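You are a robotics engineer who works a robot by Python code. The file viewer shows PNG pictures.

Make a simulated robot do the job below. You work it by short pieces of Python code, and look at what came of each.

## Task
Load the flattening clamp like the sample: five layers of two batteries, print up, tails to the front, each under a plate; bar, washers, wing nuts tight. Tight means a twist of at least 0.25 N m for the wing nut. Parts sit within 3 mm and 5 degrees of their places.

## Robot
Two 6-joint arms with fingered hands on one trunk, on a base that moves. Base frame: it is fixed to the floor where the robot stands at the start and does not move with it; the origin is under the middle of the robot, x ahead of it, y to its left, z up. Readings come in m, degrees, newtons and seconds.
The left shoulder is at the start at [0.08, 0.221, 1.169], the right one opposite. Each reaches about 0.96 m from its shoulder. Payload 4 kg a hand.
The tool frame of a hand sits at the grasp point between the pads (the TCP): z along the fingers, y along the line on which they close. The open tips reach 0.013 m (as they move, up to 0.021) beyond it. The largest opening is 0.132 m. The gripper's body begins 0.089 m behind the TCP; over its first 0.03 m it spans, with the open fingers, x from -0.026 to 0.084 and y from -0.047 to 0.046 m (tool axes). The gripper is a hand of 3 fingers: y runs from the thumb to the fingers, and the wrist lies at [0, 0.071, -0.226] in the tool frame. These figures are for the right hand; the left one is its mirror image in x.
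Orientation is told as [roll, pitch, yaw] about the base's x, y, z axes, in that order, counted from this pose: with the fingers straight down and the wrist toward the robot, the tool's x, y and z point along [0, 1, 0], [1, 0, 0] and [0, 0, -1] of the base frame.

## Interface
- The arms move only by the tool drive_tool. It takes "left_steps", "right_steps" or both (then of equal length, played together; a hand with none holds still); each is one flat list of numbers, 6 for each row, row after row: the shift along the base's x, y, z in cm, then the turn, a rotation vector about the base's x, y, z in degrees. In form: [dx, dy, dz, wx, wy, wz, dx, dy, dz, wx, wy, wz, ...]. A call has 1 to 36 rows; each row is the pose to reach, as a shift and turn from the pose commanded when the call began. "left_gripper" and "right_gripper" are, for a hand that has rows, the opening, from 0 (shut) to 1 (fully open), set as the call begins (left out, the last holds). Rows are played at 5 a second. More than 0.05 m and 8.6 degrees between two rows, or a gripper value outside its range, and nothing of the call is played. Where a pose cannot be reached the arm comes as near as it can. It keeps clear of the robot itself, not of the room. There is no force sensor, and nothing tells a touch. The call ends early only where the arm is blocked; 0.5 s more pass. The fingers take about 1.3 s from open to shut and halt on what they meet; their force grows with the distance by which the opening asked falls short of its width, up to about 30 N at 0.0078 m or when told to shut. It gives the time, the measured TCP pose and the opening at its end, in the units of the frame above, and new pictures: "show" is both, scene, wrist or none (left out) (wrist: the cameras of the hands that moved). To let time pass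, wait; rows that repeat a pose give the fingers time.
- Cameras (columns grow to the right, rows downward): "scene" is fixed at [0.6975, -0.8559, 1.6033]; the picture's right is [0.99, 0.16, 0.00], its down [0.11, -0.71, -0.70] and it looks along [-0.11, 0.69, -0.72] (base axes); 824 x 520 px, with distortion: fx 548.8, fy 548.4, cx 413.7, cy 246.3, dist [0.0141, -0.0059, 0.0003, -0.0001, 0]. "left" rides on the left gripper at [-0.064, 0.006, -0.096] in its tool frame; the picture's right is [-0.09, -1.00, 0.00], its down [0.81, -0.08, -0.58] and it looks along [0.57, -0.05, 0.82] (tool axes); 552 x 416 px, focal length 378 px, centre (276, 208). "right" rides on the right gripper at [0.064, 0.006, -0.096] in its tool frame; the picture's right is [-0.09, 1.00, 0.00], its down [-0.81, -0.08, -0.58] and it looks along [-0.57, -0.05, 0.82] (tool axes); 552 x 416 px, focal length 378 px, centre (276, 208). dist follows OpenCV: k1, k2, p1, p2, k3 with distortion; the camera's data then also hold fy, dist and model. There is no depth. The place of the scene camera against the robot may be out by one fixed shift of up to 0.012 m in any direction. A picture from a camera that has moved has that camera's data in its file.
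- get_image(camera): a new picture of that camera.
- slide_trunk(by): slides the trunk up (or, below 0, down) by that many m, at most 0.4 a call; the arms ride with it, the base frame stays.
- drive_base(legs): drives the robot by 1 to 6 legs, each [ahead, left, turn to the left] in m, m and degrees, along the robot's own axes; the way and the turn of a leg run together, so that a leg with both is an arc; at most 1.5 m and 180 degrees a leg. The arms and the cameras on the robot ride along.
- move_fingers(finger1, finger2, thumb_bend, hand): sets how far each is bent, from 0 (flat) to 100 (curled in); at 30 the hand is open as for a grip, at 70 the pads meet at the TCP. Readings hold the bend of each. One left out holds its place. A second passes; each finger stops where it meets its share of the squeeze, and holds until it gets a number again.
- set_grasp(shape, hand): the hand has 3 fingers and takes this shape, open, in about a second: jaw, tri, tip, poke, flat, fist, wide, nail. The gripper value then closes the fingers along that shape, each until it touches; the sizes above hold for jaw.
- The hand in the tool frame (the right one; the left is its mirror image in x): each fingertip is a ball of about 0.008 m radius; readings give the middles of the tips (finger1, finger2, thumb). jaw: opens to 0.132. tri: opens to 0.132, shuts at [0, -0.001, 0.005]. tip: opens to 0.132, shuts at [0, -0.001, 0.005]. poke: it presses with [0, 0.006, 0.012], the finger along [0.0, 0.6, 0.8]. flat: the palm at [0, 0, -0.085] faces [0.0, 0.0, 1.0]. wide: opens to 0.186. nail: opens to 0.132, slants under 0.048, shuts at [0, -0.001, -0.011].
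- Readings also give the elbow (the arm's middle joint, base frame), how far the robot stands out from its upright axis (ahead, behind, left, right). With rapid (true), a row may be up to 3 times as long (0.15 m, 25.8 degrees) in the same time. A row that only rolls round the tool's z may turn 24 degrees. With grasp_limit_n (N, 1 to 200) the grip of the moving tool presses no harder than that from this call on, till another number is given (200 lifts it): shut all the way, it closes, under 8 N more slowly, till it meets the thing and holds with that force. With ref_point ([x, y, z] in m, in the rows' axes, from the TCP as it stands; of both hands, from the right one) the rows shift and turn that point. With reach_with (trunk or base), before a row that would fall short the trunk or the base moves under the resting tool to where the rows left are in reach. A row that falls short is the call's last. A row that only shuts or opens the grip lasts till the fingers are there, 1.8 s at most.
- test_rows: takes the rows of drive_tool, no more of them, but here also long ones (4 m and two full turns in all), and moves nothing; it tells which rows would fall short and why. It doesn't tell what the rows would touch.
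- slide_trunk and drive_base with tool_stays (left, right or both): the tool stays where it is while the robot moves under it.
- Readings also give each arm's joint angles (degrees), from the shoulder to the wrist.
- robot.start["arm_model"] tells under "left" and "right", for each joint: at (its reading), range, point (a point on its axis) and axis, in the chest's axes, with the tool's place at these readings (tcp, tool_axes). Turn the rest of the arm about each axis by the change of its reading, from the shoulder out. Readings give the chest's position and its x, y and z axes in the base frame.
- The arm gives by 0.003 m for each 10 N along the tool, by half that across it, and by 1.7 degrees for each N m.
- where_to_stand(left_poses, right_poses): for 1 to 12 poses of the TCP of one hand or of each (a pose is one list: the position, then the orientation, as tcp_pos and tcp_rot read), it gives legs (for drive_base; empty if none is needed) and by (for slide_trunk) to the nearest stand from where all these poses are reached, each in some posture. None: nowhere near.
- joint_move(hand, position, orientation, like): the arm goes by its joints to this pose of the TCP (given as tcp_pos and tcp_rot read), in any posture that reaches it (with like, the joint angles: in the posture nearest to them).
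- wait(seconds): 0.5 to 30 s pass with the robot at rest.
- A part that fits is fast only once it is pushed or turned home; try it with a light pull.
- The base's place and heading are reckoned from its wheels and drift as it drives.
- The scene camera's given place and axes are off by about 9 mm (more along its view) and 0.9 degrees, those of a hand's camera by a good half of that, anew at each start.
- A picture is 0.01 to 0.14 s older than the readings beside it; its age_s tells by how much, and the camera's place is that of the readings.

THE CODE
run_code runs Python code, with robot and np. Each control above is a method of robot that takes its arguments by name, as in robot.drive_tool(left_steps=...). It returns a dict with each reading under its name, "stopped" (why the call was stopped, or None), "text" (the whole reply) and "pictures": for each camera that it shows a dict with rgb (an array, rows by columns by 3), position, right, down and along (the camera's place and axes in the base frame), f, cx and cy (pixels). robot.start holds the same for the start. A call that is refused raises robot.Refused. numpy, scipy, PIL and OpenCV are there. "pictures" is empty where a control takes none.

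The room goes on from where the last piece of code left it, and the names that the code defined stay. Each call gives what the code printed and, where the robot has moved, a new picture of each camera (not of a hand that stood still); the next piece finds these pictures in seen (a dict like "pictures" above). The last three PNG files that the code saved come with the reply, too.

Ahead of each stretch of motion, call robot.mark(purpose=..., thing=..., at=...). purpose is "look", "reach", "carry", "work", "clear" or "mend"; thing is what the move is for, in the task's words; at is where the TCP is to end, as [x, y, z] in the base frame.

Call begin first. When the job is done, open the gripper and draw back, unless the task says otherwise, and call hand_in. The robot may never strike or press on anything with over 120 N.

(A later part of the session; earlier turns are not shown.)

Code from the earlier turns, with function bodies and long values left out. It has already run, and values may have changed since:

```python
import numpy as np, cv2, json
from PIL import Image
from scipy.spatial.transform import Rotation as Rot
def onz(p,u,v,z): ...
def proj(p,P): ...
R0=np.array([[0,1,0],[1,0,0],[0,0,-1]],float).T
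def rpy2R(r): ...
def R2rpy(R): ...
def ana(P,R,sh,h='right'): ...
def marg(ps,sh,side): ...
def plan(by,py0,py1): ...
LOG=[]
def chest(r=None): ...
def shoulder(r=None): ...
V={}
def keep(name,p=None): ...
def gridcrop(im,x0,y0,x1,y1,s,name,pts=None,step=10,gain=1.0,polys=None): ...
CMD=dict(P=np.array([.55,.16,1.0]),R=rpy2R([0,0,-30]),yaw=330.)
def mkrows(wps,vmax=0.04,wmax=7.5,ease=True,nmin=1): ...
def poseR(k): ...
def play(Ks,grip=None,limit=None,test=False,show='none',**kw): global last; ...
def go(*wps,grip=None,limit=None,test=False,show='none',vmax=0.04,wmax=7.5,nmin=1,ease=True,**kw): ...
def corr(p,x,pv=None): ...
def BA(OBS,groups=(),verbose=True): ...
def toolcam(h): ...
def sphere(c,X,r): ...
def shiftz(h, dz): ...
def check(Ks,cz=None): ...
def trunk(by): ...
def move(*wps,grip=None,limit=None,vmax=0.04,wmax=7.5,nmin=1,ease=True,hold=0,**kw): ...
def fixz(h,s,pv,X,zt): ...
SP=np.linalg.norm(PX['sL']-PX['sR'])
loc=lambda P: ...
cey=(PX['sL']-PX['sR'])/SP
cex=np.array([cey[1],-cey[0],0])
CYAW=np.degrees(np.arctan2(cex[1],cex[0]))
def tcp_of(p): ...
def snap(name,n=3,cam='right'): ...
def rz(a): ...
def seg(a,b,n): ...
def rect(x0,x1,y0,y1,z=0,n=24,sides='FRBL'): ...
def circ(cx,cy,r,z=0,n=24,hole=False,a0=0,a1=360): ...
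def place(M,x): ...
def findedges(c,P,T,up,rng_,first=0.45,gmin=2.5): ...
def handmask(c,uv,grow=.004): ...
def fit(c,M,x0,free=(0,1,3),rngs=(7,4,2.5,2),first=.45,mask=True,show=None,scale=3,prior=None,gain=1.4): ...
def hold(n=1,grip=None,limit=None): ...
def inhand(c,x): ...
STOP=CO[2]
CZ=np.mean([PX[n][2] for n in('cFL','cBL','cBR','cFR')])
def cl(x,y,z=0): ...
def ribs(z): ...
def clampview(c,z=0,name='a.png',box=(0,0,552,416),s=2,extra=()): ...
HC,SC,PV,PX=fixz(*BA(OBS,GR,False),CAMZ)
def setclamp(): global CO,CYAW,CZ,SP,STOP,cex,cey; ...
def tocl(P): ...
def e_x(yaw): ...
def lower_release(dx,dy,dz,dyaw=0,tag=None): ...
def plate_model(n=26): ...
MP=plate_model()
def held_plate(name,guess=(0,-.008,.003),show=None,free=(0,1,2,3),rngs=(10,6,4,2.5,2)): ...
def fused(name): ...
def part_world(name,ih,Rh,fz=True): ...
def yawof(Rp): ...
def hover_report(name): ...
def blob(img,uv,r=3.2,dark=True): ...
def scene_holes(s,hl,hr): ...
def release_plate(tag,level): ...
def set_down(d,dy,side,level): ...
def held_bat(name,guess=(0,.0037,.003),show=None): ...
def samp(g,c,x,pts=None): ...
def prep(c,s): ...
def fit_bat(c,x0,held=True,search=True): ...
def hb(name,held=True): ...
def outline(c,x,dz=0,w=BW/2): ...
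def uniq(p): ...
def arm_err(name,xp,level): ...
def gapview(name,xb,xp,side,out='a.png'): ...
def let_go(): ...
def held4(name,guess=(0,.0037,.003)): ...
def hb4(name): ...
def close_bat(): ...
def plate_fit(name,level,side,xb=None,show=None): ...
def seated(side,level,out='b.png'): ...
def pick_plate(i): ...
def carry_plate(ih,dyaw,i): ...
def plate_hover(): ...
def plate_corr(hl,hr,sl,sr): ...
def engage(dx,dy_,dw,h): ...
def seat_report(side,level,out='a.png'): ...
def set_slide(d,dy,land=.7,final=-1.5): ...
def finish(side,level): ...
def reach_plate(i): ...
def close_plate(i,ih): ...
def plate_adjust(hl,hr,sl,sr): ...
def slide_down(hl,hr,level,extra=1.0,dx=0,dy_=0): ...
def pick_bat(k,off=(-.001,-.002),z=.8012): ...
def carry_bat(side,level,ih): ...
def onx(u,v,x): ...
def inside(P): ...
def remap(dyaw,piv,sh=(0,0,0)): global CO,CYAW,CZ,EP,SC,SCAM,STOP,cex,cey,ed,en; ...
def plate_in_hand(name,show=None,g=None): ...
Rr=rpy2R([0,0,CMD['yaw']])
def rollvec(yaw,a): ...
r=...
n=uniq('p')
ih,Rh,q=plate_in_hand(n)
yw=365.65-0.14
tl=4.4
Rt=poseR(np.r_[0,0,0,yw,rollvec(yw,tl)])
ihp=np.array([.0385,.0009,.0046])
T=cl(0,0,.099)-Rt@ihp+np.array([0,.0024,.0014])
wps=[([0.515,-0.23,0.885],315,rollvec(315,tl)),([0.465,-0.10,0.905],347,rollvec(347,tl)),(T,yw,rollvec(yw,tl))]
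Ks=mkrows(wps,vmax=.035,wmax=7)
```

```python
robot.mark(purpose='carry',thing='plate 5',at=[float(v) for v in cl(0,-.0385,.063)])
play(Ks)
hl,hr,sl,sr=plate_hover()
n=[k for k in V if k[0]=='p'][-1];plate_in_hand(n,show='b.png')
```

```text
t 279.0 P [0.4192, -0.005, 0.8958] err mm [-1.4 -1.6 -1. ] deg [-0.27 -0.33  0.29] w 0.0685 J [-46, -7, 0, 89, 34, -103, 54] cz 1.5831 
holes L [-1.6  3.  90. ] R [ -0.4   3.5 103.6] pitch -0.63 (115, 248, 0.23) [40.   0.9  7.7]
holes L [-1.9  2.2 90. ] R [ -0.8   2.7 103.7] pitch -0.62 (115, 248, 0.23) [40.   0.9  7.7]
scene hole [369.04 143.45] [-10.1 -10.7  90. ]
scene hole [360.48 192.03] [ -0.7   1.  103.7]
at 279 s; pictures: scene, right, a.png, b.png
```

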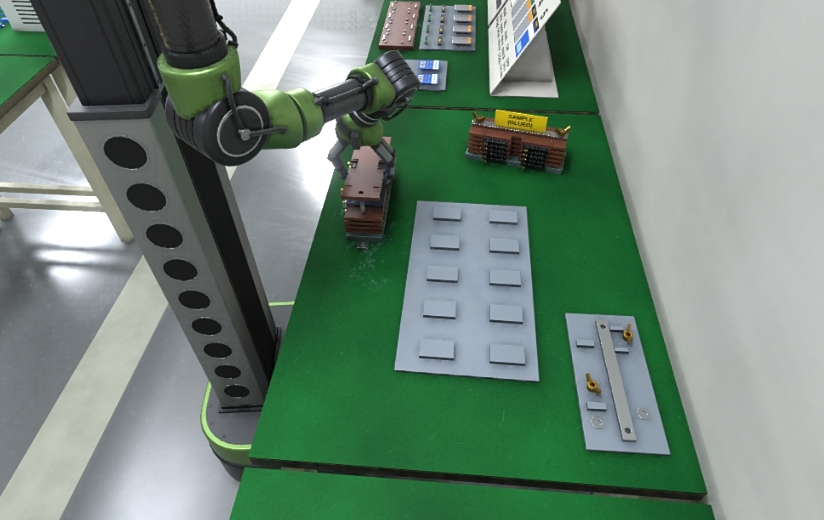

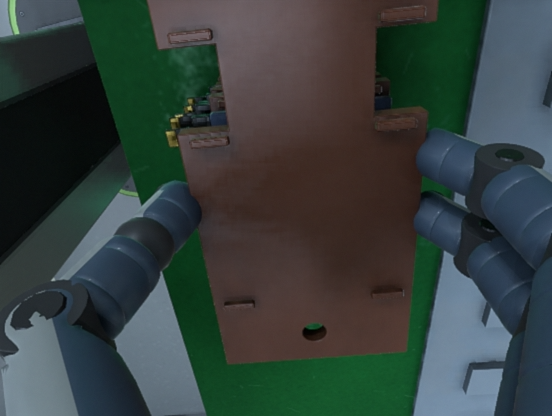

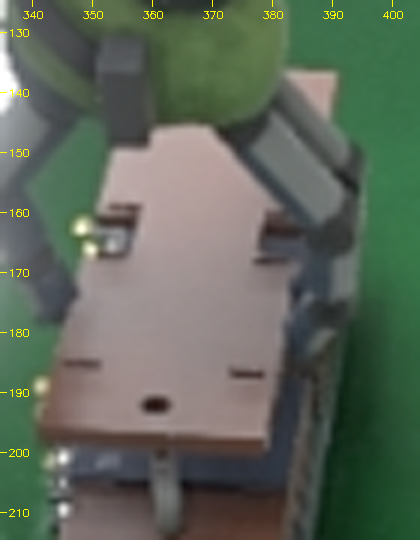

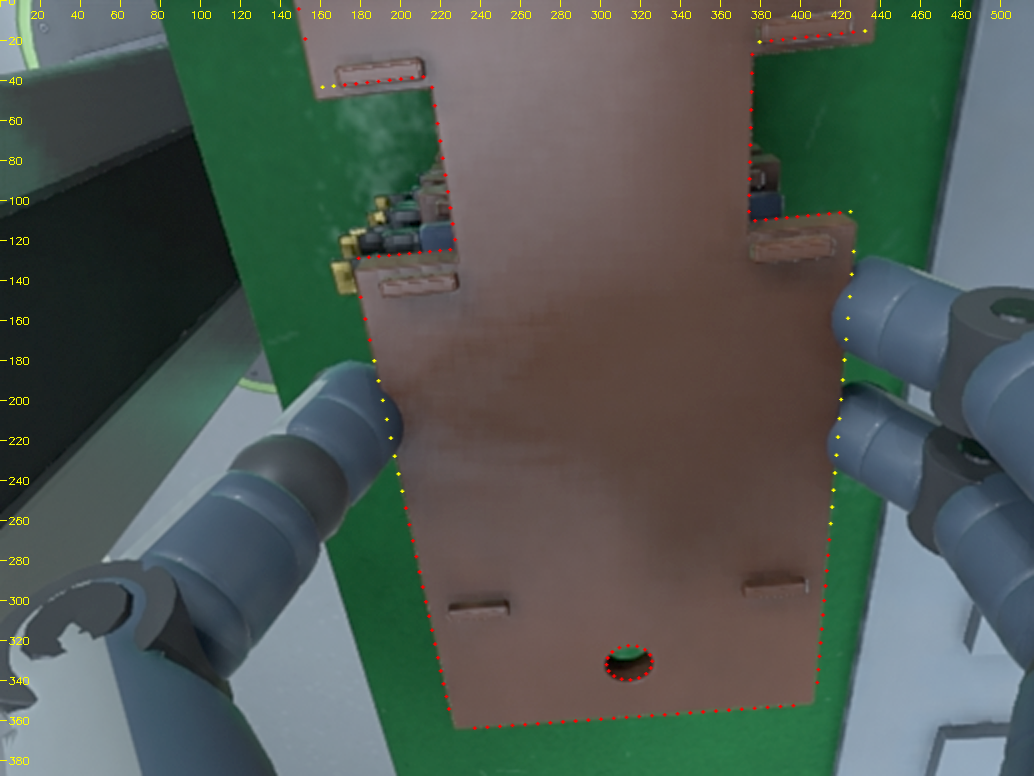

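```python
def plate_multi(name,show=None,g=(.0385,.0009,.0046),ros=(0,-2,-4,-6,-8,-10)):
    c=corr(V[name],HC);P,R=tcp_of(V[name]);res=[]
    for ro in ros:
      for gx in (-.002,0,.002):
        Rp=R@Rot.from_rotvec([0,np.radians(ro),0]).as_matrix()  # droop about tool y
        up=-Rp[:,2];yw=R2rpy(R)[2];ax=np.cross([0,0,1],up);rv=np.degrees(ax)
        ctr=P+Rp@np.array([g[0]+gx,g[1],.002])
        x,q=fit(c,MP,[*ctr,yw,rv[0],rv[1]],free=(0,1,2,3),rngs=(8,5,3))
        x,q=fit(c,MP,x,free=(0,1,2,3,4,5),rngs=(3,2,2))
        res.append((q,x,ro,gx))
    res.sort(key=lambda r:-(r[0][0]-30*r[0][2]))
    for q,x,ro,gx in res[:6]:
        Rh=R.T@place(MP[:1],x)[2]
        print(q,ro,gx,(inhand(name,x)*1e3).round(1),'droop',round(np.degrees(np.arcsin(Rh[2,1])),2),tocl(x).round(1),x[3:].round(2))
    x,q=fit(c,MP,res[0][1],free=(0,1,2,3,4,5),rngs=(2,),show=show,scale=2)
    return inhand(name,x),R.T@place(MP[:1],x)[2],q
ih,Rh,q=plate_multi(n,'b.png')
ih0,Rh0,q0=plate_multi('p95','c.png')
```

```text
(113, 248, 0.19) -4 0.002 [38.9  1.4  5.4] droop 6.38 [-0.6  2.  99.1] [ 5.69 -2.33  0.53]
(113, 248, 0.23) -10 0 [40.   0.9  7.7] droop 8.1 [-1.   3.2 96.8] [ 5.96 -4.03  0.2 ]
(113, 248, 0.23) -10 0.002 [40.   0.9  7.7] droop 8.1 [-1.   3.2 96.8] [ 5.96 -4.03  0.2 ]
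(112, 248, 0.2) -4 0 [38.9  1.4  5.4] droop 6.4 [-0.6  2.  99. ] [ 5.7  -2.36  0.53]
(112, 248, 0.2) -6 0 [38.9  1.4  5.4] droop 6.4 [-0.6  2.  99. ] [ 5.7  -2.36  0.53]
(112, 248, 0.2) -6 0.002 [38.9  1.4  5.4] droop 6.4 [-0.6  2.  99. ] [ 5.7  -2.36  0.53]
(119, 248, 0.21) 0 0 [38.5  0.9  4.6] droop 3.98 [  64.4 -404.6   39.3] [-74.7    0.18   0.09]
(117, 248, 0.22) -2 0 [38.5  0.9  4.6] droop 3.97 [  64.4 -404.6   39.3] [-74.7    0.18   0.08]
(117, 248, 0.22) -2 0.002 [38.5  0.9  4.6] droop 3.97 [  64.4 -404.6   39.3] [-74.7    0.18   0.08]
(117, 248, 0.22) -4 -0.002 [38.5  0.9  4.6] droop 3.97 [  64.4 -404.6   39.3] [-74.7    0.18   0.08]
(117, 248, 0.22) -4 0 [38.5  0.9  4.6] droop 3.97 [  64.4 -404.6   39.3] [-74.7    0.18   0.08]
(117, 248, 0.22) -4 0.002 [38.5  0.9  4.6] droop 3.97 [  64.4 -404.6   39.3] [-74.7    0.18   0.08]
at 279 s; pictures: b.png, c.png
```

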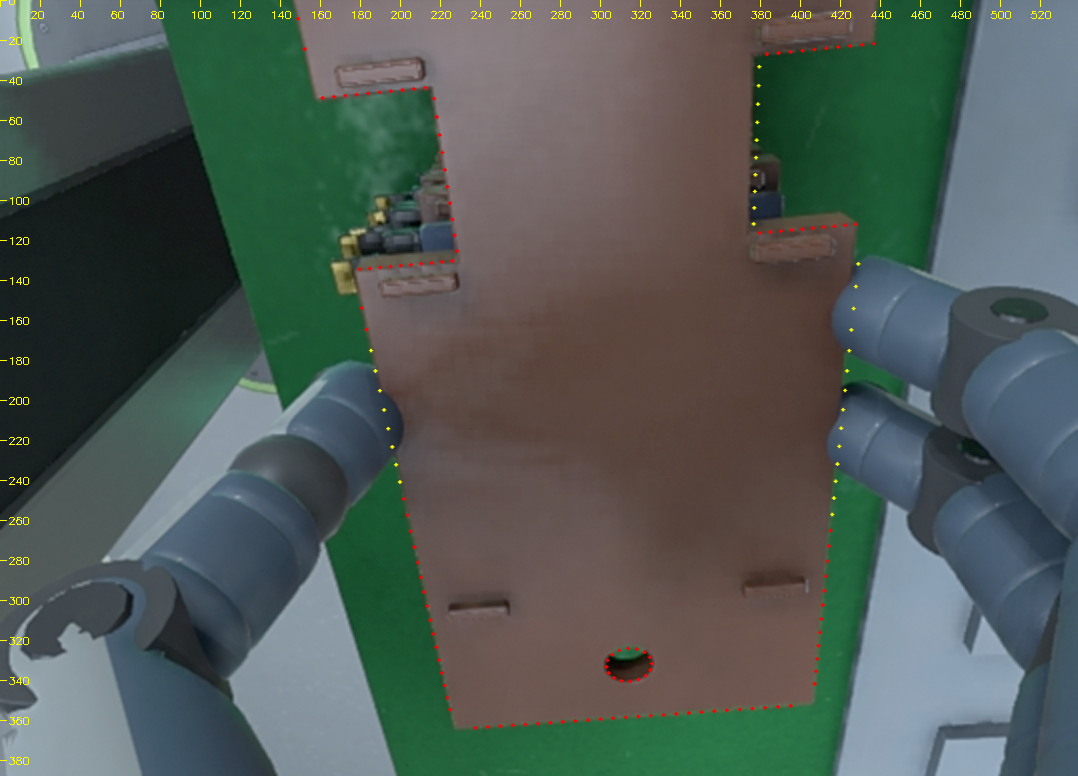

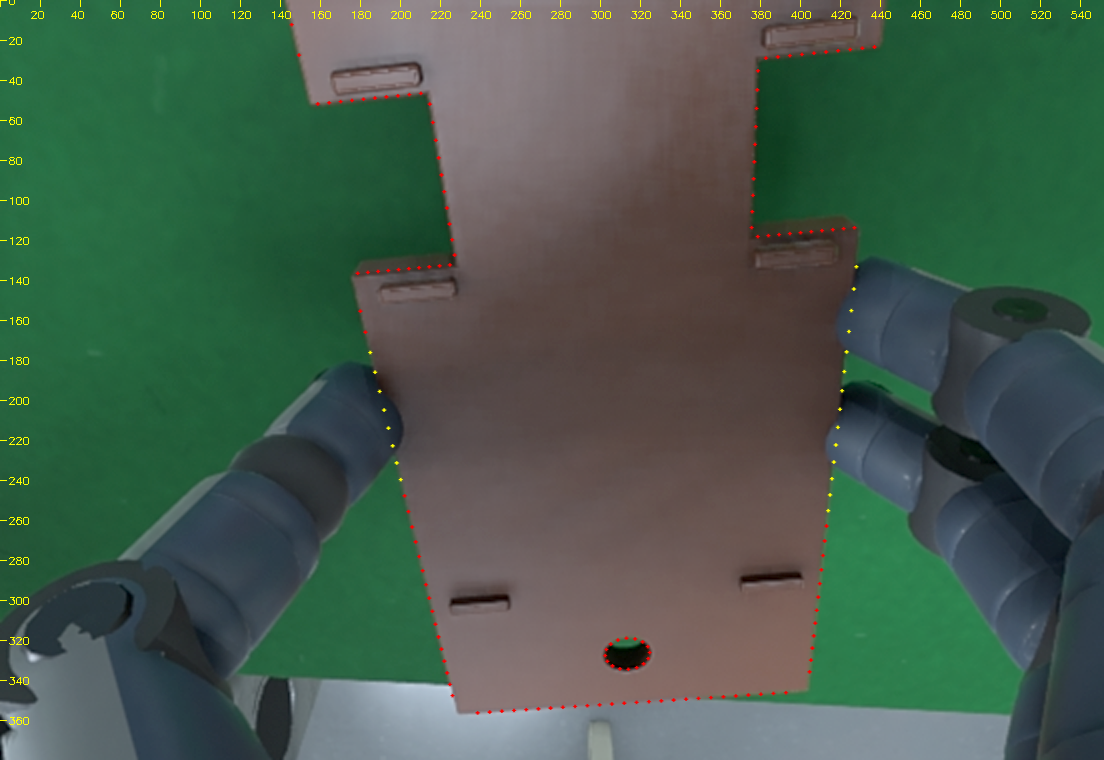

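```python
def plate_track(name,ih0,Rh0,show=None,ros=(-4,-3,-2,-1,0,1,2,3,4,5),piv=np.array([0,0,.005]),verbose=3):
    c=corr(V[name],HC);P,R=tcp_of(V[name]);res=[]
    for ro in ros:
        D=Rot.from_rotvec([0,-np.radians(ro),0]).as_matrix()
        Rp=R@D@Rh0;ctr=P+R@(piv+D@(ih0-piv));up=Rp[:,2];rv=np.degrees(np.cross([0,0,1],up))
        yw=np.degrees(np.arctan2(Rp[1,0],Rp[0,0]))
        x,q=fit(c,MP,[*ctr,yw,rv[0],rv[1]],free=(0,1,2,3,4,5),rngs=(3,2,2))
        res.append((q,x,ro))
    res.sort(key=lambda r:-(r[0][0]-30*r[0][2]))
    for q,x,ro in res[:verbose]:
        Rh=R.T@place(MP[:1],x)[2]
        print(q,ro,(inhand(name,x)*1e3).round(1),'droop',round(np.degrees(np.arcsin(Rh[2,1])),2),'inhand yaw',round(np.degrees(np.arcsin(Rh[1,1])),2),tocl(x).round(1),x[3:].round(2))
    x,q=fit(c,MP,res[0][1],free=(0,1,2,3,4,5),rngs=(2,),show=show,scale=2)
    return inhand(name,x),R.T@place(MP[:1],x)[2],x
ih,Rh,xp=plate_track(n,ih0,Rh0,'b.png',verbose=10)
def holes_of(name,ih,Rh):
    for fz in (False,True):
        Pp,Rp=part_world(name,ih,Rh,fz);hl,hr=tocl(Pp+Rp@[0,SP/2,0])-[0,SP*500,0],tocl(Pp+Rp@[0,-SP/2,0])+[0,SP*500,0]
        print('holes L',hl.round(1),'R',hr.round(1),'pitch',round(np.degrees(Rp[2,0]),2))
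    return hl,hr
hl,hr=holes_of(n,ih,Rh)
sn=[k for k in V if k[0]=='s'][-1];s=corr(V[sn],SC);print(sn)
uv=proj(s,place(MP,xp)[0])
im_=gridcrop(s['rgb'],335,125,405,215,10,None,gain=1.3)
for u,v in uv: cv2.circle(im_,(int(((u-335+.5)*10-.5)*16),int(((v-125+.5)*10-.5)*16)),24,(0,255,255),-1,cv2.LINE_AA,4)
for sy in(1,-1):
    u,v=proj(s,cl(0,sy*SP/2,STOP-CZ))[0];cv2.circle(im_,(int(((u-335+.5)*10-.5)*16),int(((v-125+.5)*10-.5)*16)),50,(255,0,0),-1,cv2.LINE_AA,4)
Image.fromarray(im_).save('a.png')
```

```text
(114, 248, 0.31) -1 [38.5  0.9  6.9] droop 7.12 inhand yaw -0.12 [-1.   1.7 97.5] [ 5.9  -3.05  0.26]
(114, 248, 0.31) 0 [38.5  0.9  6.9] droop 7.12 inhand yaw -0.12 [-1.   1.7 97.5] [ 5.9  -3.05  0.26]
(114, 248, 0.31) 1 [38.5  0.9  6.9] droop 7.12 inhand yaw -0.12 [-1.   1.7 97.5] [ 5.9  -3.05  0.26]
(114, 248, 0.31) 2 [38.5  0.9  6.9] droop 7.12 inhand yaw -0.12 [-1.   1.7 97.5] [ 5.9  -3.05  0.26]
(114, 248, 0.31) 3 [38.5  0.9  6.9] droop 7.12 inhand yaw -0.12 [-1.   1.7 97.5] [ 5.9  -3.05  0.26]
(114, 248, 0.31) 4 [38.5  0.9  6.9] droop 7.12 inhand yaw -0.12 [-1.   1.7 97.5] [ 5.9  -3.05  0.26]
(114, 248, 0.31) 5 [38.5  0.9  6.9] droop 7.12 inhand yaw -0.12 [-1.   1.7 97.5] [ 5.89 -3.05  0.26]
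(53, 248, 0.4) -3 [40.8  3.  -3.9] droop -1.36 inhand yaw 0.97 [  1.    3.2 108.5] [5.05 5.1  4.43]
(50, 248, 0.41) -2 [41.4  3.5 -6.8] droop -2.71 inhand yaw 1.17 [  1.5   3.7 111.5] [4.95 6.4  5.35]
(44, 248, 0.33) -4 [36.8  1.7  3.7] droop 1.1 inhand yaw 1.29 [ -0.3  -0.2 100.6] [4.62 2.75 3.5 ]
holes L [-1.4  1.6 92.4] R [ -0.6   1.8 102.7] pitch -0.57
holes L [-1.8  0.8 92.4] R [ -0.9   1.  102.7] pitch -0.57
s97
at 279 s; pictures: b.png, a.png
```

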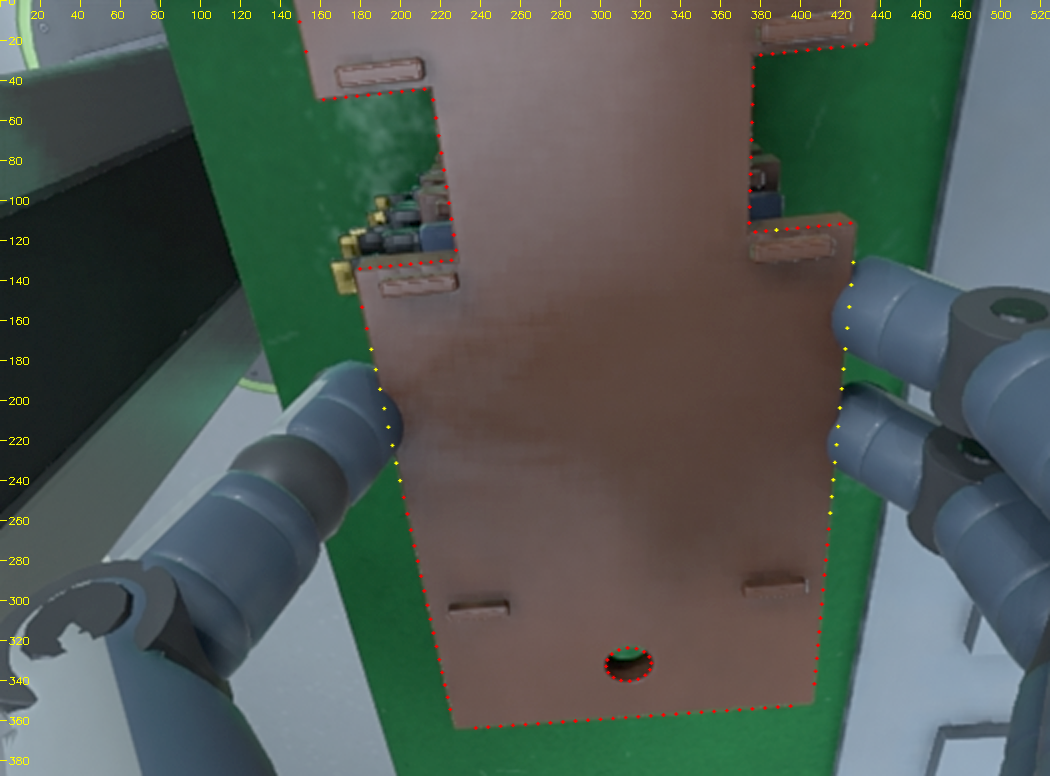

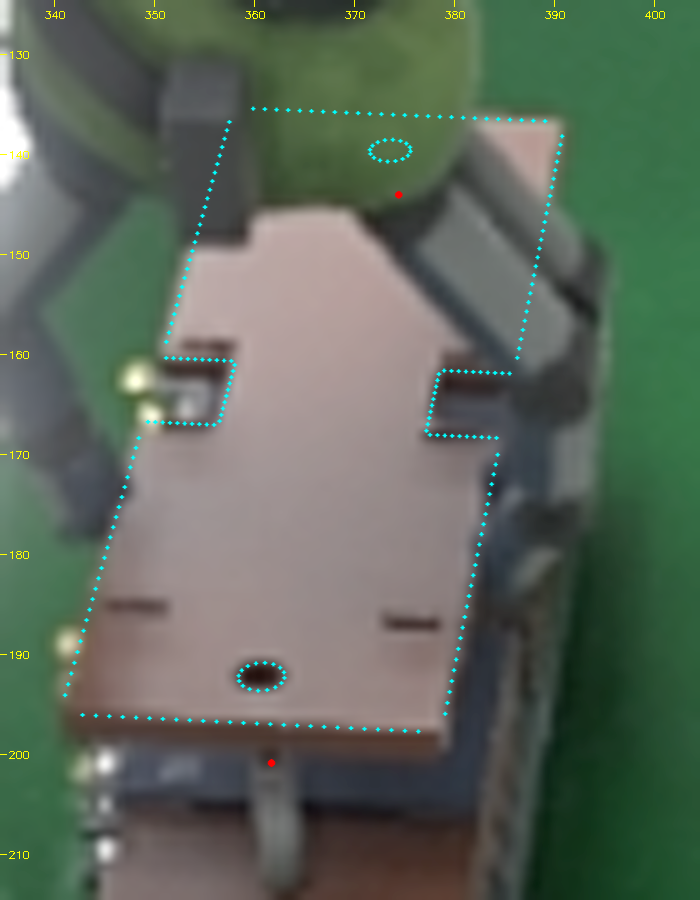

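```python
yw=CMD['yaw']-.25;tl=8.4
T=CMD['P']+cex*.0006+cey*(-.0012)-[0,0,.0068]
move((T,yw,rollvec(yw,tl)),nmin=2)
def p5look():
    global ih,Rh,xp,n
    n=uniq('p');snap(n);ih,Rh,xp=plate_track(n,ih,Rh,'b.png',ros=(-6,-4,-2,0,1,2,3),verbose=2)
    hl,hr=holes_of(n,ih,Rh)
    s=snap(uniq('s'),cam='scene')
    uv=proj(s,place(MP,xp)[0])
    im_=gridcrop(s['rgb'],335,125,405,225,9,None,gain=1.3)
    for u,v in uv: cv2.circle(im_,(int(((u-335+.5)*9-.5)*16),int(((v-125+.5)*9-.5)*16)),20,(0,255,255),-1,cv2.LINE_AA,4)
    Image.fromarray(im_).save('a.png')
    try: scene_holes(s,hl,hr)
    except Exception as e: print(e)
    return hl,hr
hl,hr=p5look()
```

```text
t 279.9 P [0.4211, -0.0052, 0.8891] err mm [-0.2 -0.7 -0.9] deg [-0.08 -0.21 -0.06] w 0.0685 J [-44, -8, 0, 89, 36, -100, 49] cz 1.5831 
(117, 248, 0.21) -2 [38.9  1.5  5.1] droop 6.26 inhand yaw 0.14 [ 0.6 -1.  96.1] [5.08 1.99 1.05]
(115, 248, 0.3) -4 [38.5  1.   6.8] droop 7.05 inhand yaw -0.12 [ 0.1 -1.2 94.4] [5.33 1.22 0.76]
holes L [ 1.6 -1.1 99.7] R [-0.4 -0.9 92.6] pitch -0.88
holes L [ 1.8 -0.6 99.4] R [-0.2 -0.4 92.3] pitch -0.91
scene hole [371.78 138.32] [-4.1 -4.1 99.4]
scene hole [360.97 196.72] [-0.5 -0.1 92.3]
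at 280 s; pictures: scene, right, b.png, a.png
```

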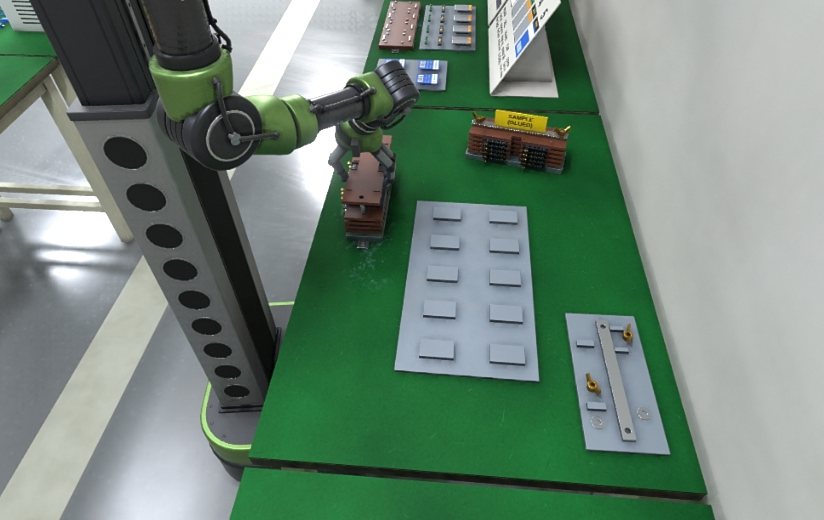

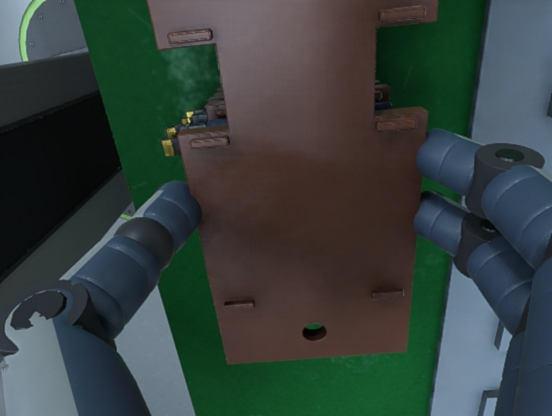

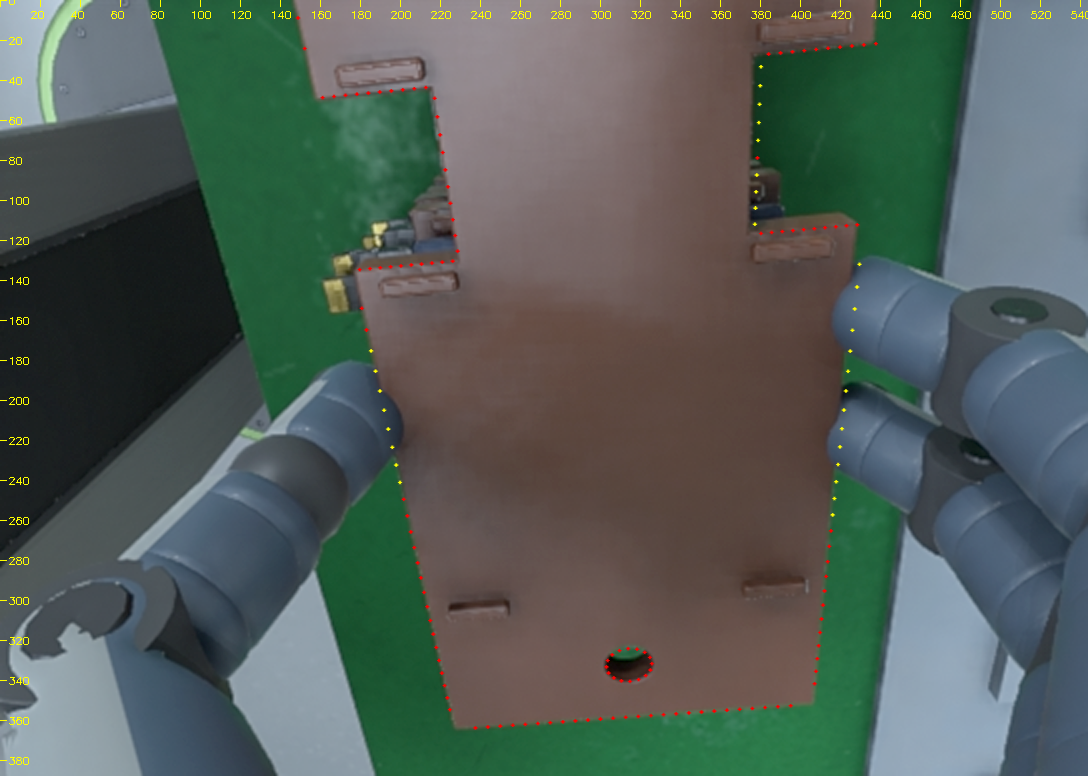

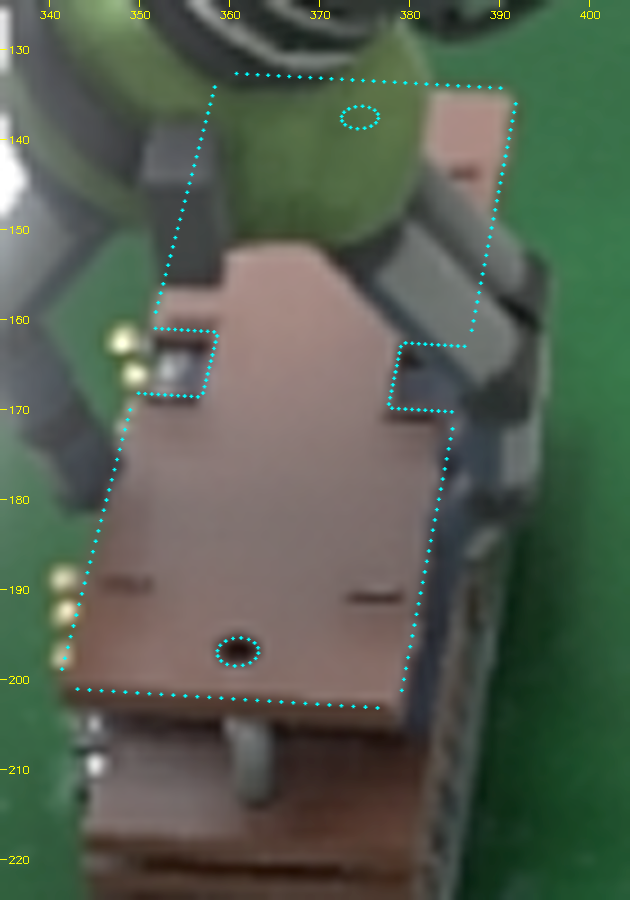

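```python
_fit=fit
def plate_track(name,ih0,Rh0,show=None,ros=(-4,-3,-2,-1,0,1,2,3,4,5),piv=np.array([0,0,.005]),verbose=3):
    c=corr(V[name],HC);P,R=tcp_of(V[name]);res=[]
    for ro in ros:
        D=Rot.from_rotvec([0,-np.radians(ro),0]).as_matrix()
        Rp=R@D@Rh0;ctr=P+R@(piv+D@(ih0-piv));up=Rp[:,2];rv=np.degrees(np.cross([0,0,1],up))
        yw=np.degrees(np.arctan2(Rp[1,0],Rp[0,0]))
        x,q=fit(c,MP,[*ctr,yw,rv[0],rv[1]],free=(0,1,2,3,4,5),rngs=(3,2,2))
        i_=inhand(name,x);res.append((q,x,ro,q[0]-30*q[2]-20*abs(i_[1]*1e3-.95)))
    res.sort(key=lambda r:-r[3])
    for q,x,ro,_ in res[:verbose]:
        Rh=R.T@place(MP[:1],x)[2]
        print(q,ro,(inhand(name,x)*1e3).round(1),'droop',round(np.degrees(np.arcsin(Rh[2,1])),2),'inhand yaw',round(np.degrees(np.arcsin(Rh[1,1])),2),tocl(x).round(1),x[3:].round(2))
    x,q=fit(c,MP,res[0][1],free=(0,1,2,3,4,5),rngs=(2,),show=show,scale=2)
    return inhand(name,x),R.T@place(MP[:1],x)[2],x
yw=CMD['yaw']+.15;T=CMD['P']+cey*.0004;g=.0045
zs=[g*.5,g,g+.0025,g+.0055,g+.009,g+.013];tls=[8.0,7.6,7.5,7.4,7.4,7.4]
play(np.array([np.r_[T-[0,0,z],yw,rollvec(yw,t_)] for z,t_ in zip(zs,tls)]))
hl,hr=p5look()
```

```text
t 281.6 P [0.4206, -0.0071, 0.8699] err mm [-0.7 -3.  -2.6] deg [ 0.21 -0.08  0.09] w 0.0685 J [-44, -7, 0, 85, 35, -98, 48] cz 1.5831 
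(110, 248, 0.25) 0 [39.   1.5  5.3] droop 6.25 inhand yaw 0.21 [-1.  -1.1 75.9] [5.36 1.2  1.04]
(111, 248, 0.21) -2 [39.1  1.7  4.7] droop 5.91 inhand yaw 0.29 [-0.8 -1.1 76.6] [5.29 1.53 1.12]
holes L [-0.5 -1.2 78. ] R [-1.5 -1.1 73.7] pitch -0.91
holes L [ 0.1 -1.5 77.9] R [-1.  -1.4 73.5] pitch -0.95
scene hole [372.63 146.22] [-3.7 -3.9 77.9]
scene hole [362.91 206.53] [ 3.2 -8.2 73.5]
at 282 s; pictures: scene, right, b.png, a.png
```

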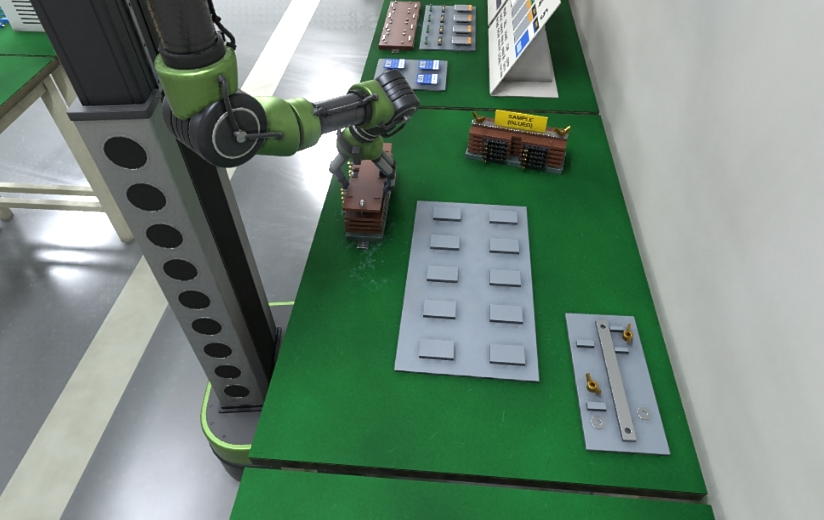

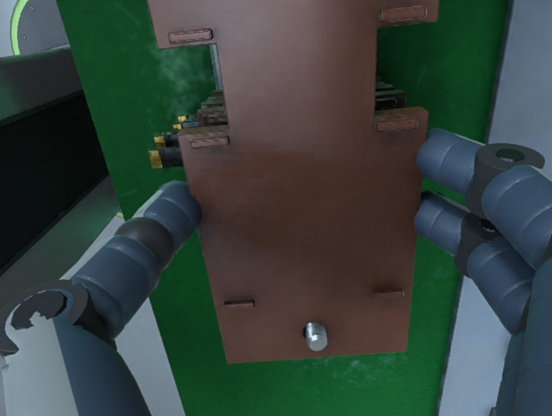

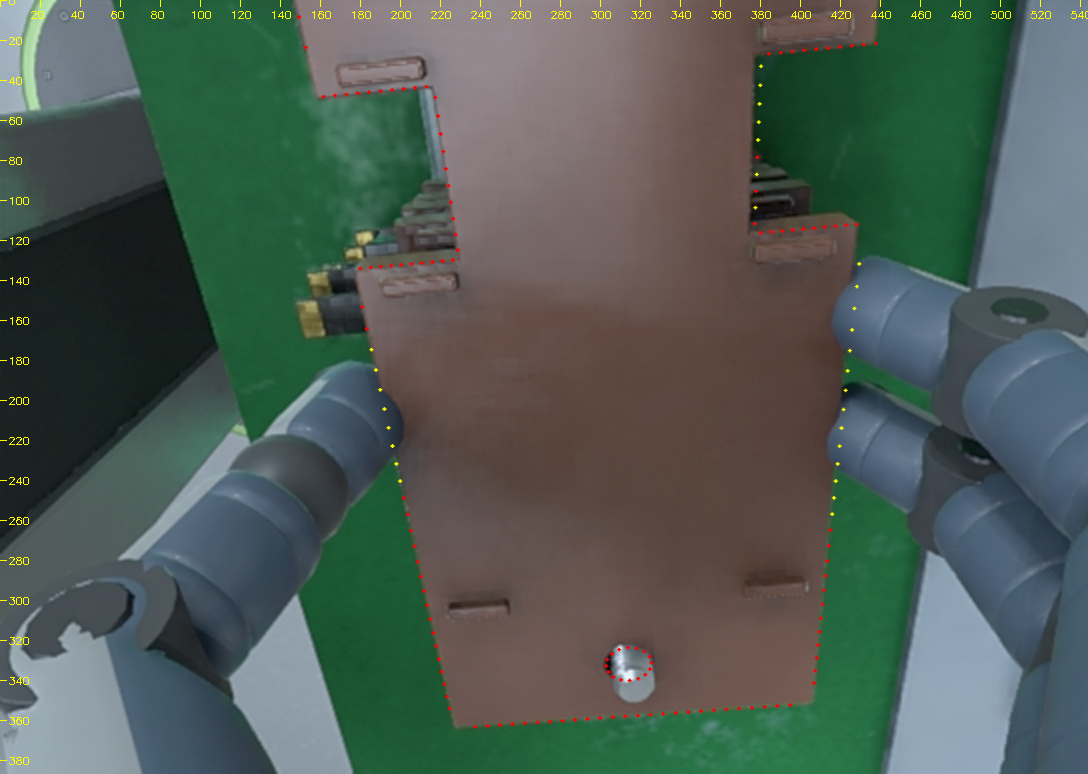

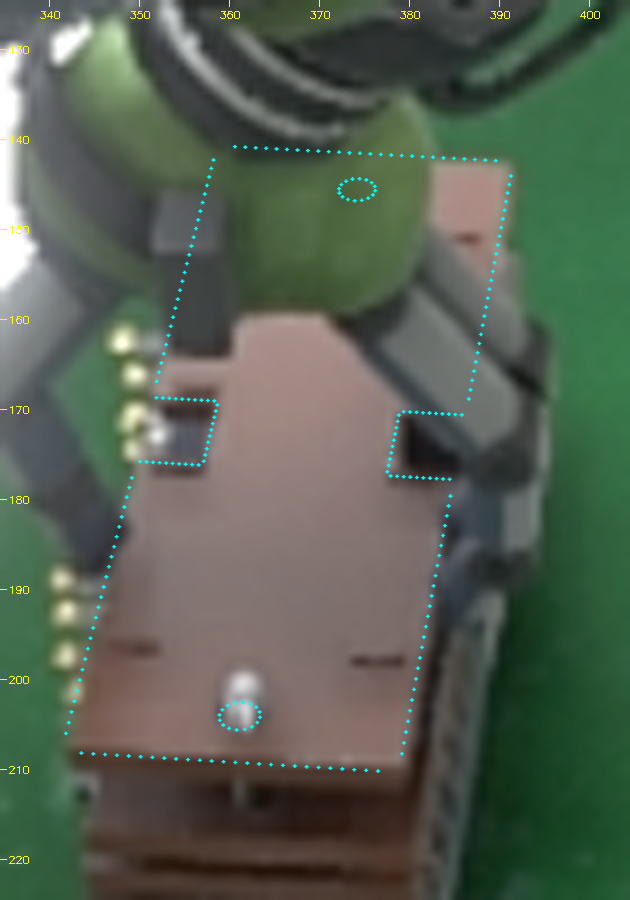

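```python
yw=CMD['yaw'];T=CMD['P']+cey*.0005+cex*.0003
play(np.array([np.r_[T-[0,0,z],yw,rollvec(yw,7.2)] for z in (.004,.0075,.009)]))
robot.mark(purpose='clear',thing='plate 5',at=[float(v) for v in CMD['P']+[0,0,.035]])
hold(1,grip=.65)
move((CMD['P']+[0,0,.035],CMD['yaw']),vmax=.02)
c=snap('pl5');x,q=fit(corr(fused('pl5'),HC),MP,[*cl(0,0,.0615),CYAW],free=(0,1,2,3,4,5),rngs=(8,4,2.5,2),show='b.png',scale=2);print('plate',tocl(x).round(1),x[3:].round(2),q)
s=snap('s_pl5',n=6,cam='scene');gridcrop(s['rgb'],330,130,410,255,7,'a.png',gain=1.3)
```

```text
t 282.6 P [0.4222, -0.0073, 0.8631] err mm [ 0.7 -3.7 -0.4] deg [0.2  0.02 0.09] w 0.0685 J [-44, -7, 0, 83, 35, -97, 47] cz 1.5831 
t 283.7 P [0.422, -0.0075, 0.8626] err mm [ 0.5 -3.9 -0.9] deg [0.   0.   0.09] w 0.0843 J [-44, -6, 0, 82, 35, -97, 47] cz 1.5831 
t 285.2 P [0.4221, -0.0065, 0.8974] err mm [ 0.6 -2.9 -1.1] deg [0.   0.   0.09] w 0.0843 J [-47, -5, 0, 87, 33, -106, 57] cz 1.5831 
plate [-0.1 -1.7 60.3] [ 5.62  0.03 -0.09] (132, 248, 0.31)
at 285 s; pictures: scene, right, b.png, a.png
```

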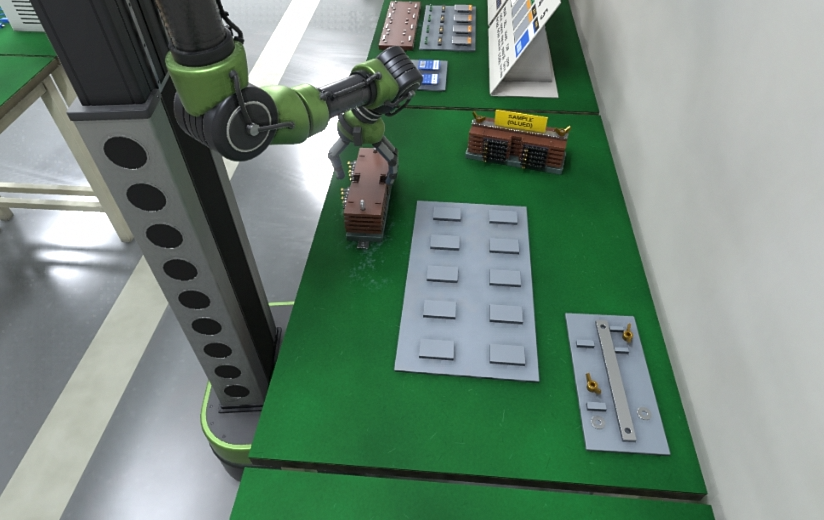

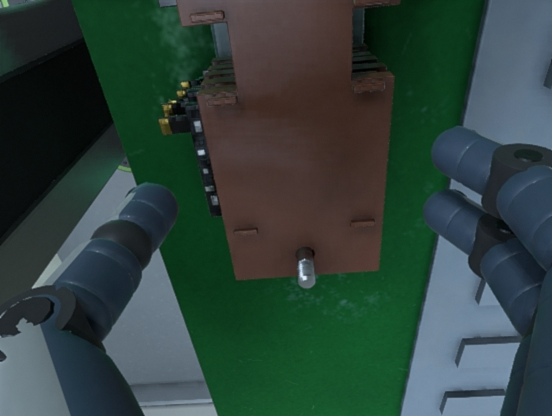

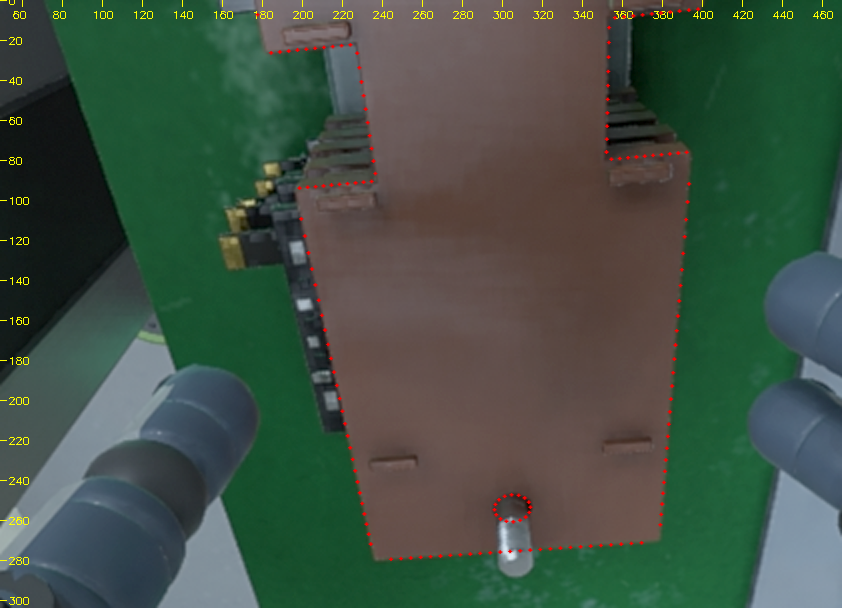

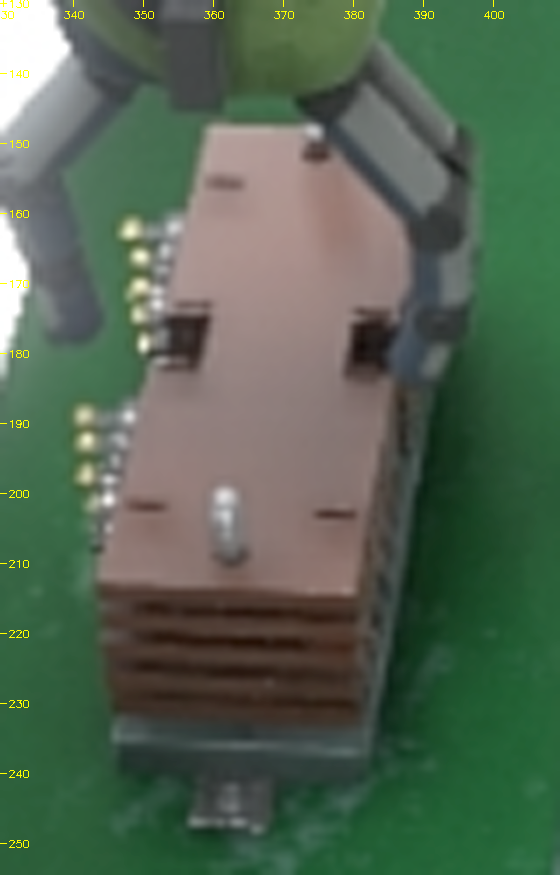

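```python
s=snap('s_hw',n=16,cam='scene')
gridcrop(s['rgb'],560,305,675,385,9,'a.png',gain=1.1)
gridcrop(s['rgb'],565,375,680,460,9,'b.png',gain=1.1)
gridcrop(s['rgb'],460,100,580,180,9,'c.png',gain=1.3)
for nm,px,z in [('bar h1',(602.6,326),.788),('bar h2',(627.5,430.5),.788),('nut1',(592,384.5),.795),('nut2',(627.6,334),.795),('w1',(597.6,422),.784),('w2',(644,413),.784)]:
    print(nm,onz(s,*px,z).round(4))
print([k for k in V if not (k[0] in 'psn' and k[1:].isdigit())])
```

```text
bar h1 [ 0.9106 -0.2302  0.788 ]
bar h2 [ 0.937  -0.4271  0.788 ]
nut1 [ 0.885  -0.3591  0.795 ]
nut2 [ 0.951  -0.2459  0.795 ]
w1 [ 0.8933 -0.4186  0.784 ]
w2 [ 0.9666 -0.39    0.784 ]
['A', 'B', 'C', 'S', 'D', 'D2', 'E0', 'E1', 'E2', 'sE', 'E3', 'F', 'F1', 'F2', 'G0', 'G1', 'H', 'H1', 'H2', 'P1', 'P2', 'P3', 'P4', 'P5', 'P6', 'P7', 'P8', 'g11', 'h', 'st11', 'x1', 'x2', 'h1', 'st2', 'g3', 'g4', 'h5', 'h6', 'h7', 'st8', 'q21', 'g22', 'g23', 'h24', 'h25', 'h26', 'st27', 'g28', 'g29', 'h30', 'h31', 'h32', 'st33', 'q45', 'g46', 'g47', 'h48', 'h49', 'st50', 'g51', 'g52', 'h53', 'h54', 'st55', 'q63', 'g64', 'g65', 'h66', 'h67', 'st68', 'g69', 'g70', 'h71', 'h72', 'st73', 'pl5', 's_pl5', 's_hw']
at 285 s; pictures: a.png, b.png, c.png
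```

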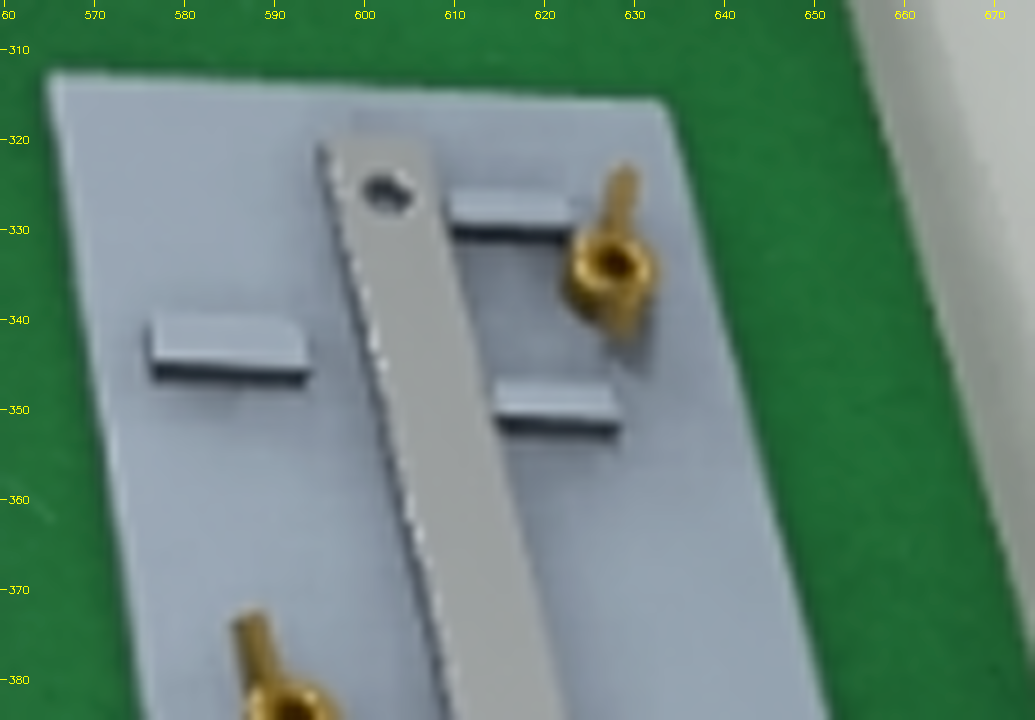

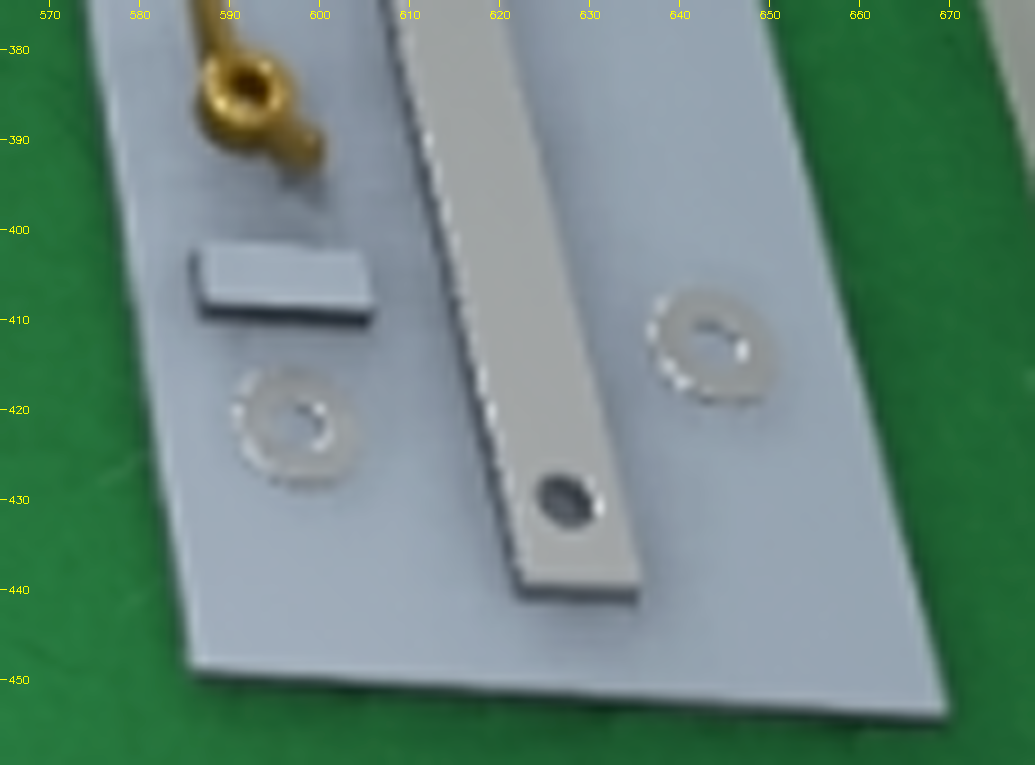

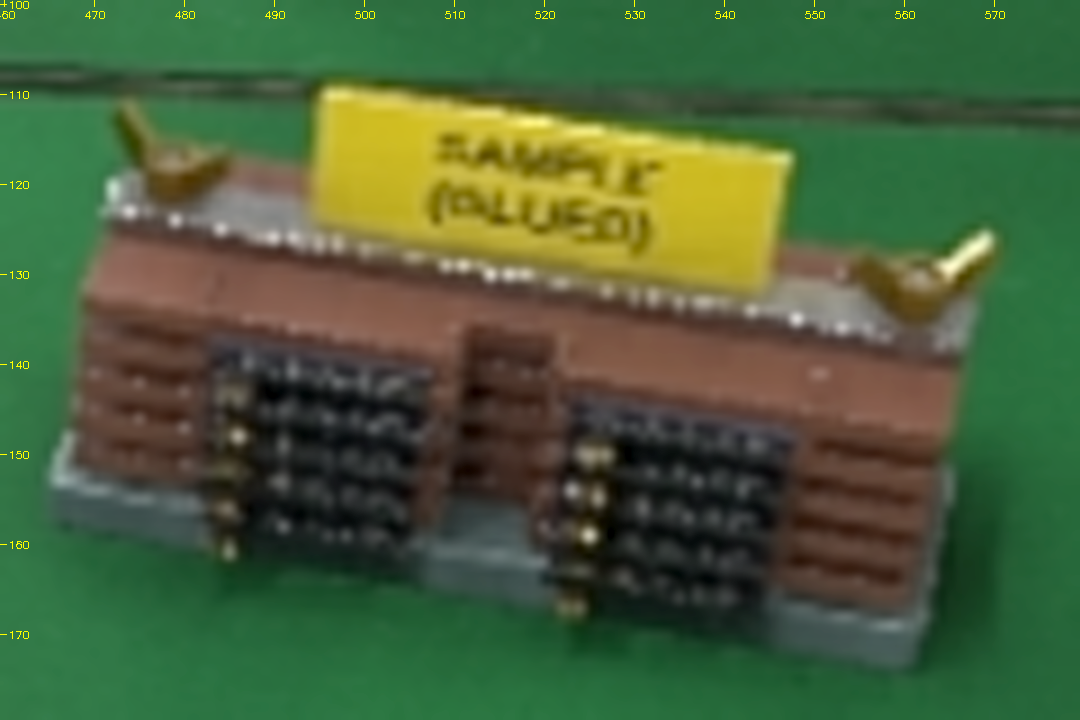

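```python
for k in V:
    rd=V[k].get('rd')
    if rd and rd.get('right_shape')!='jaw': print(k,rd.get('right_shape'),rd['right_grip_width'],rd['right_fingertips'],rd['right_tcp_pos'],rd['right_tcp_rot'],V[k]['rgb'].shape)
for l in LOG:
    if l.get('right_shape')=='nail': print(l['t'],l['right_grip_width'],l['right_bend'],l['right_fingertips'],l['right_tcp_pos'])
```

```text
n79 nail 0.0532 [[0.0122, 0.0335, -0.0062], [-0.0124, 0.0334, -0.0064], [0.0, -0.0354, -0.0078]] [0.6695, -0.4669, 0.814] [0.0, -0.2, -80.9] (416, 552, 3)
s80 nail 0.0532 [[0.0122, 0.0335, -0.0062], [-0.0124, 0.0334, -0.0064], [0.0, -0.0354, -0.0078]] [0.6695, -0.4669, 0.814] [0.0, -0.2, -80.9] (520, 824, 3)
n84 fingers 0.1773 [[0.0128, 0.0957, -0.0058], [-0.012, 0.0914, -0.0029], [0.0004, -0.0962, -0.0082]] [0.6673, -0.461, 0.827] [-0.2, 0.0, -80.9] (416, 552, 3)
s85 flat 0.0 [[0.0116, 0.0233, 0.0161], [-0.0119, 0.0245, 0.0158], [0.0, 0.0209, 0.0016]] [0.6673, -0.461, 0.827] [-0.2, 0.0, -80.9] (520, 824, 3)
238.4 0.1312 [30.0, 30.0, 30.0] [[0.0117, 0.073, 0.0067], [-0.0117, 0.0727, 0.0052], [0.0, -0.0748, 0.0041]] [0.6695, -0.4668, 0.814]
240.4 0.0532 [56.0, 57.0, 48.0] [[0.0122, 0.0335, -0.0062], [-0.0124, 0.0334, -0.0064], [0.0, -0.0354, -0.0078]] [0.6695, -0.4669, 0.814]
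at 285 s; pictures: none, as the robot has not moved
```

```python
c=corr(V['n79'],HC);P,R=tcp_of(V['n79'])
pts=[proj(c,P+R@np.array(t))[0] for t in V['n79']['rd']['right_fingertips']]+[proj(c,P)[0]]
gridcrop(c['rgb'],0,0,552,416,2,'a.png',pts=pts,step=20,gain=1.5)
s=corr(V['s80'],SC);u,v=proj(s,P)[0];print(u,v)
gridcrop(s['rgb'],int(u-60),int(v-90),int(u+60),min(520,int(v+30)),8,'b.png',pts=[proj(s,P+R@np.array(t))[0] for t in V['n79']['rd']['right_fingertips']],gain=1.3)
```

```text
453.4406040045215 416.6224143072469
at 285 s; pictures: a.png, b.png
```

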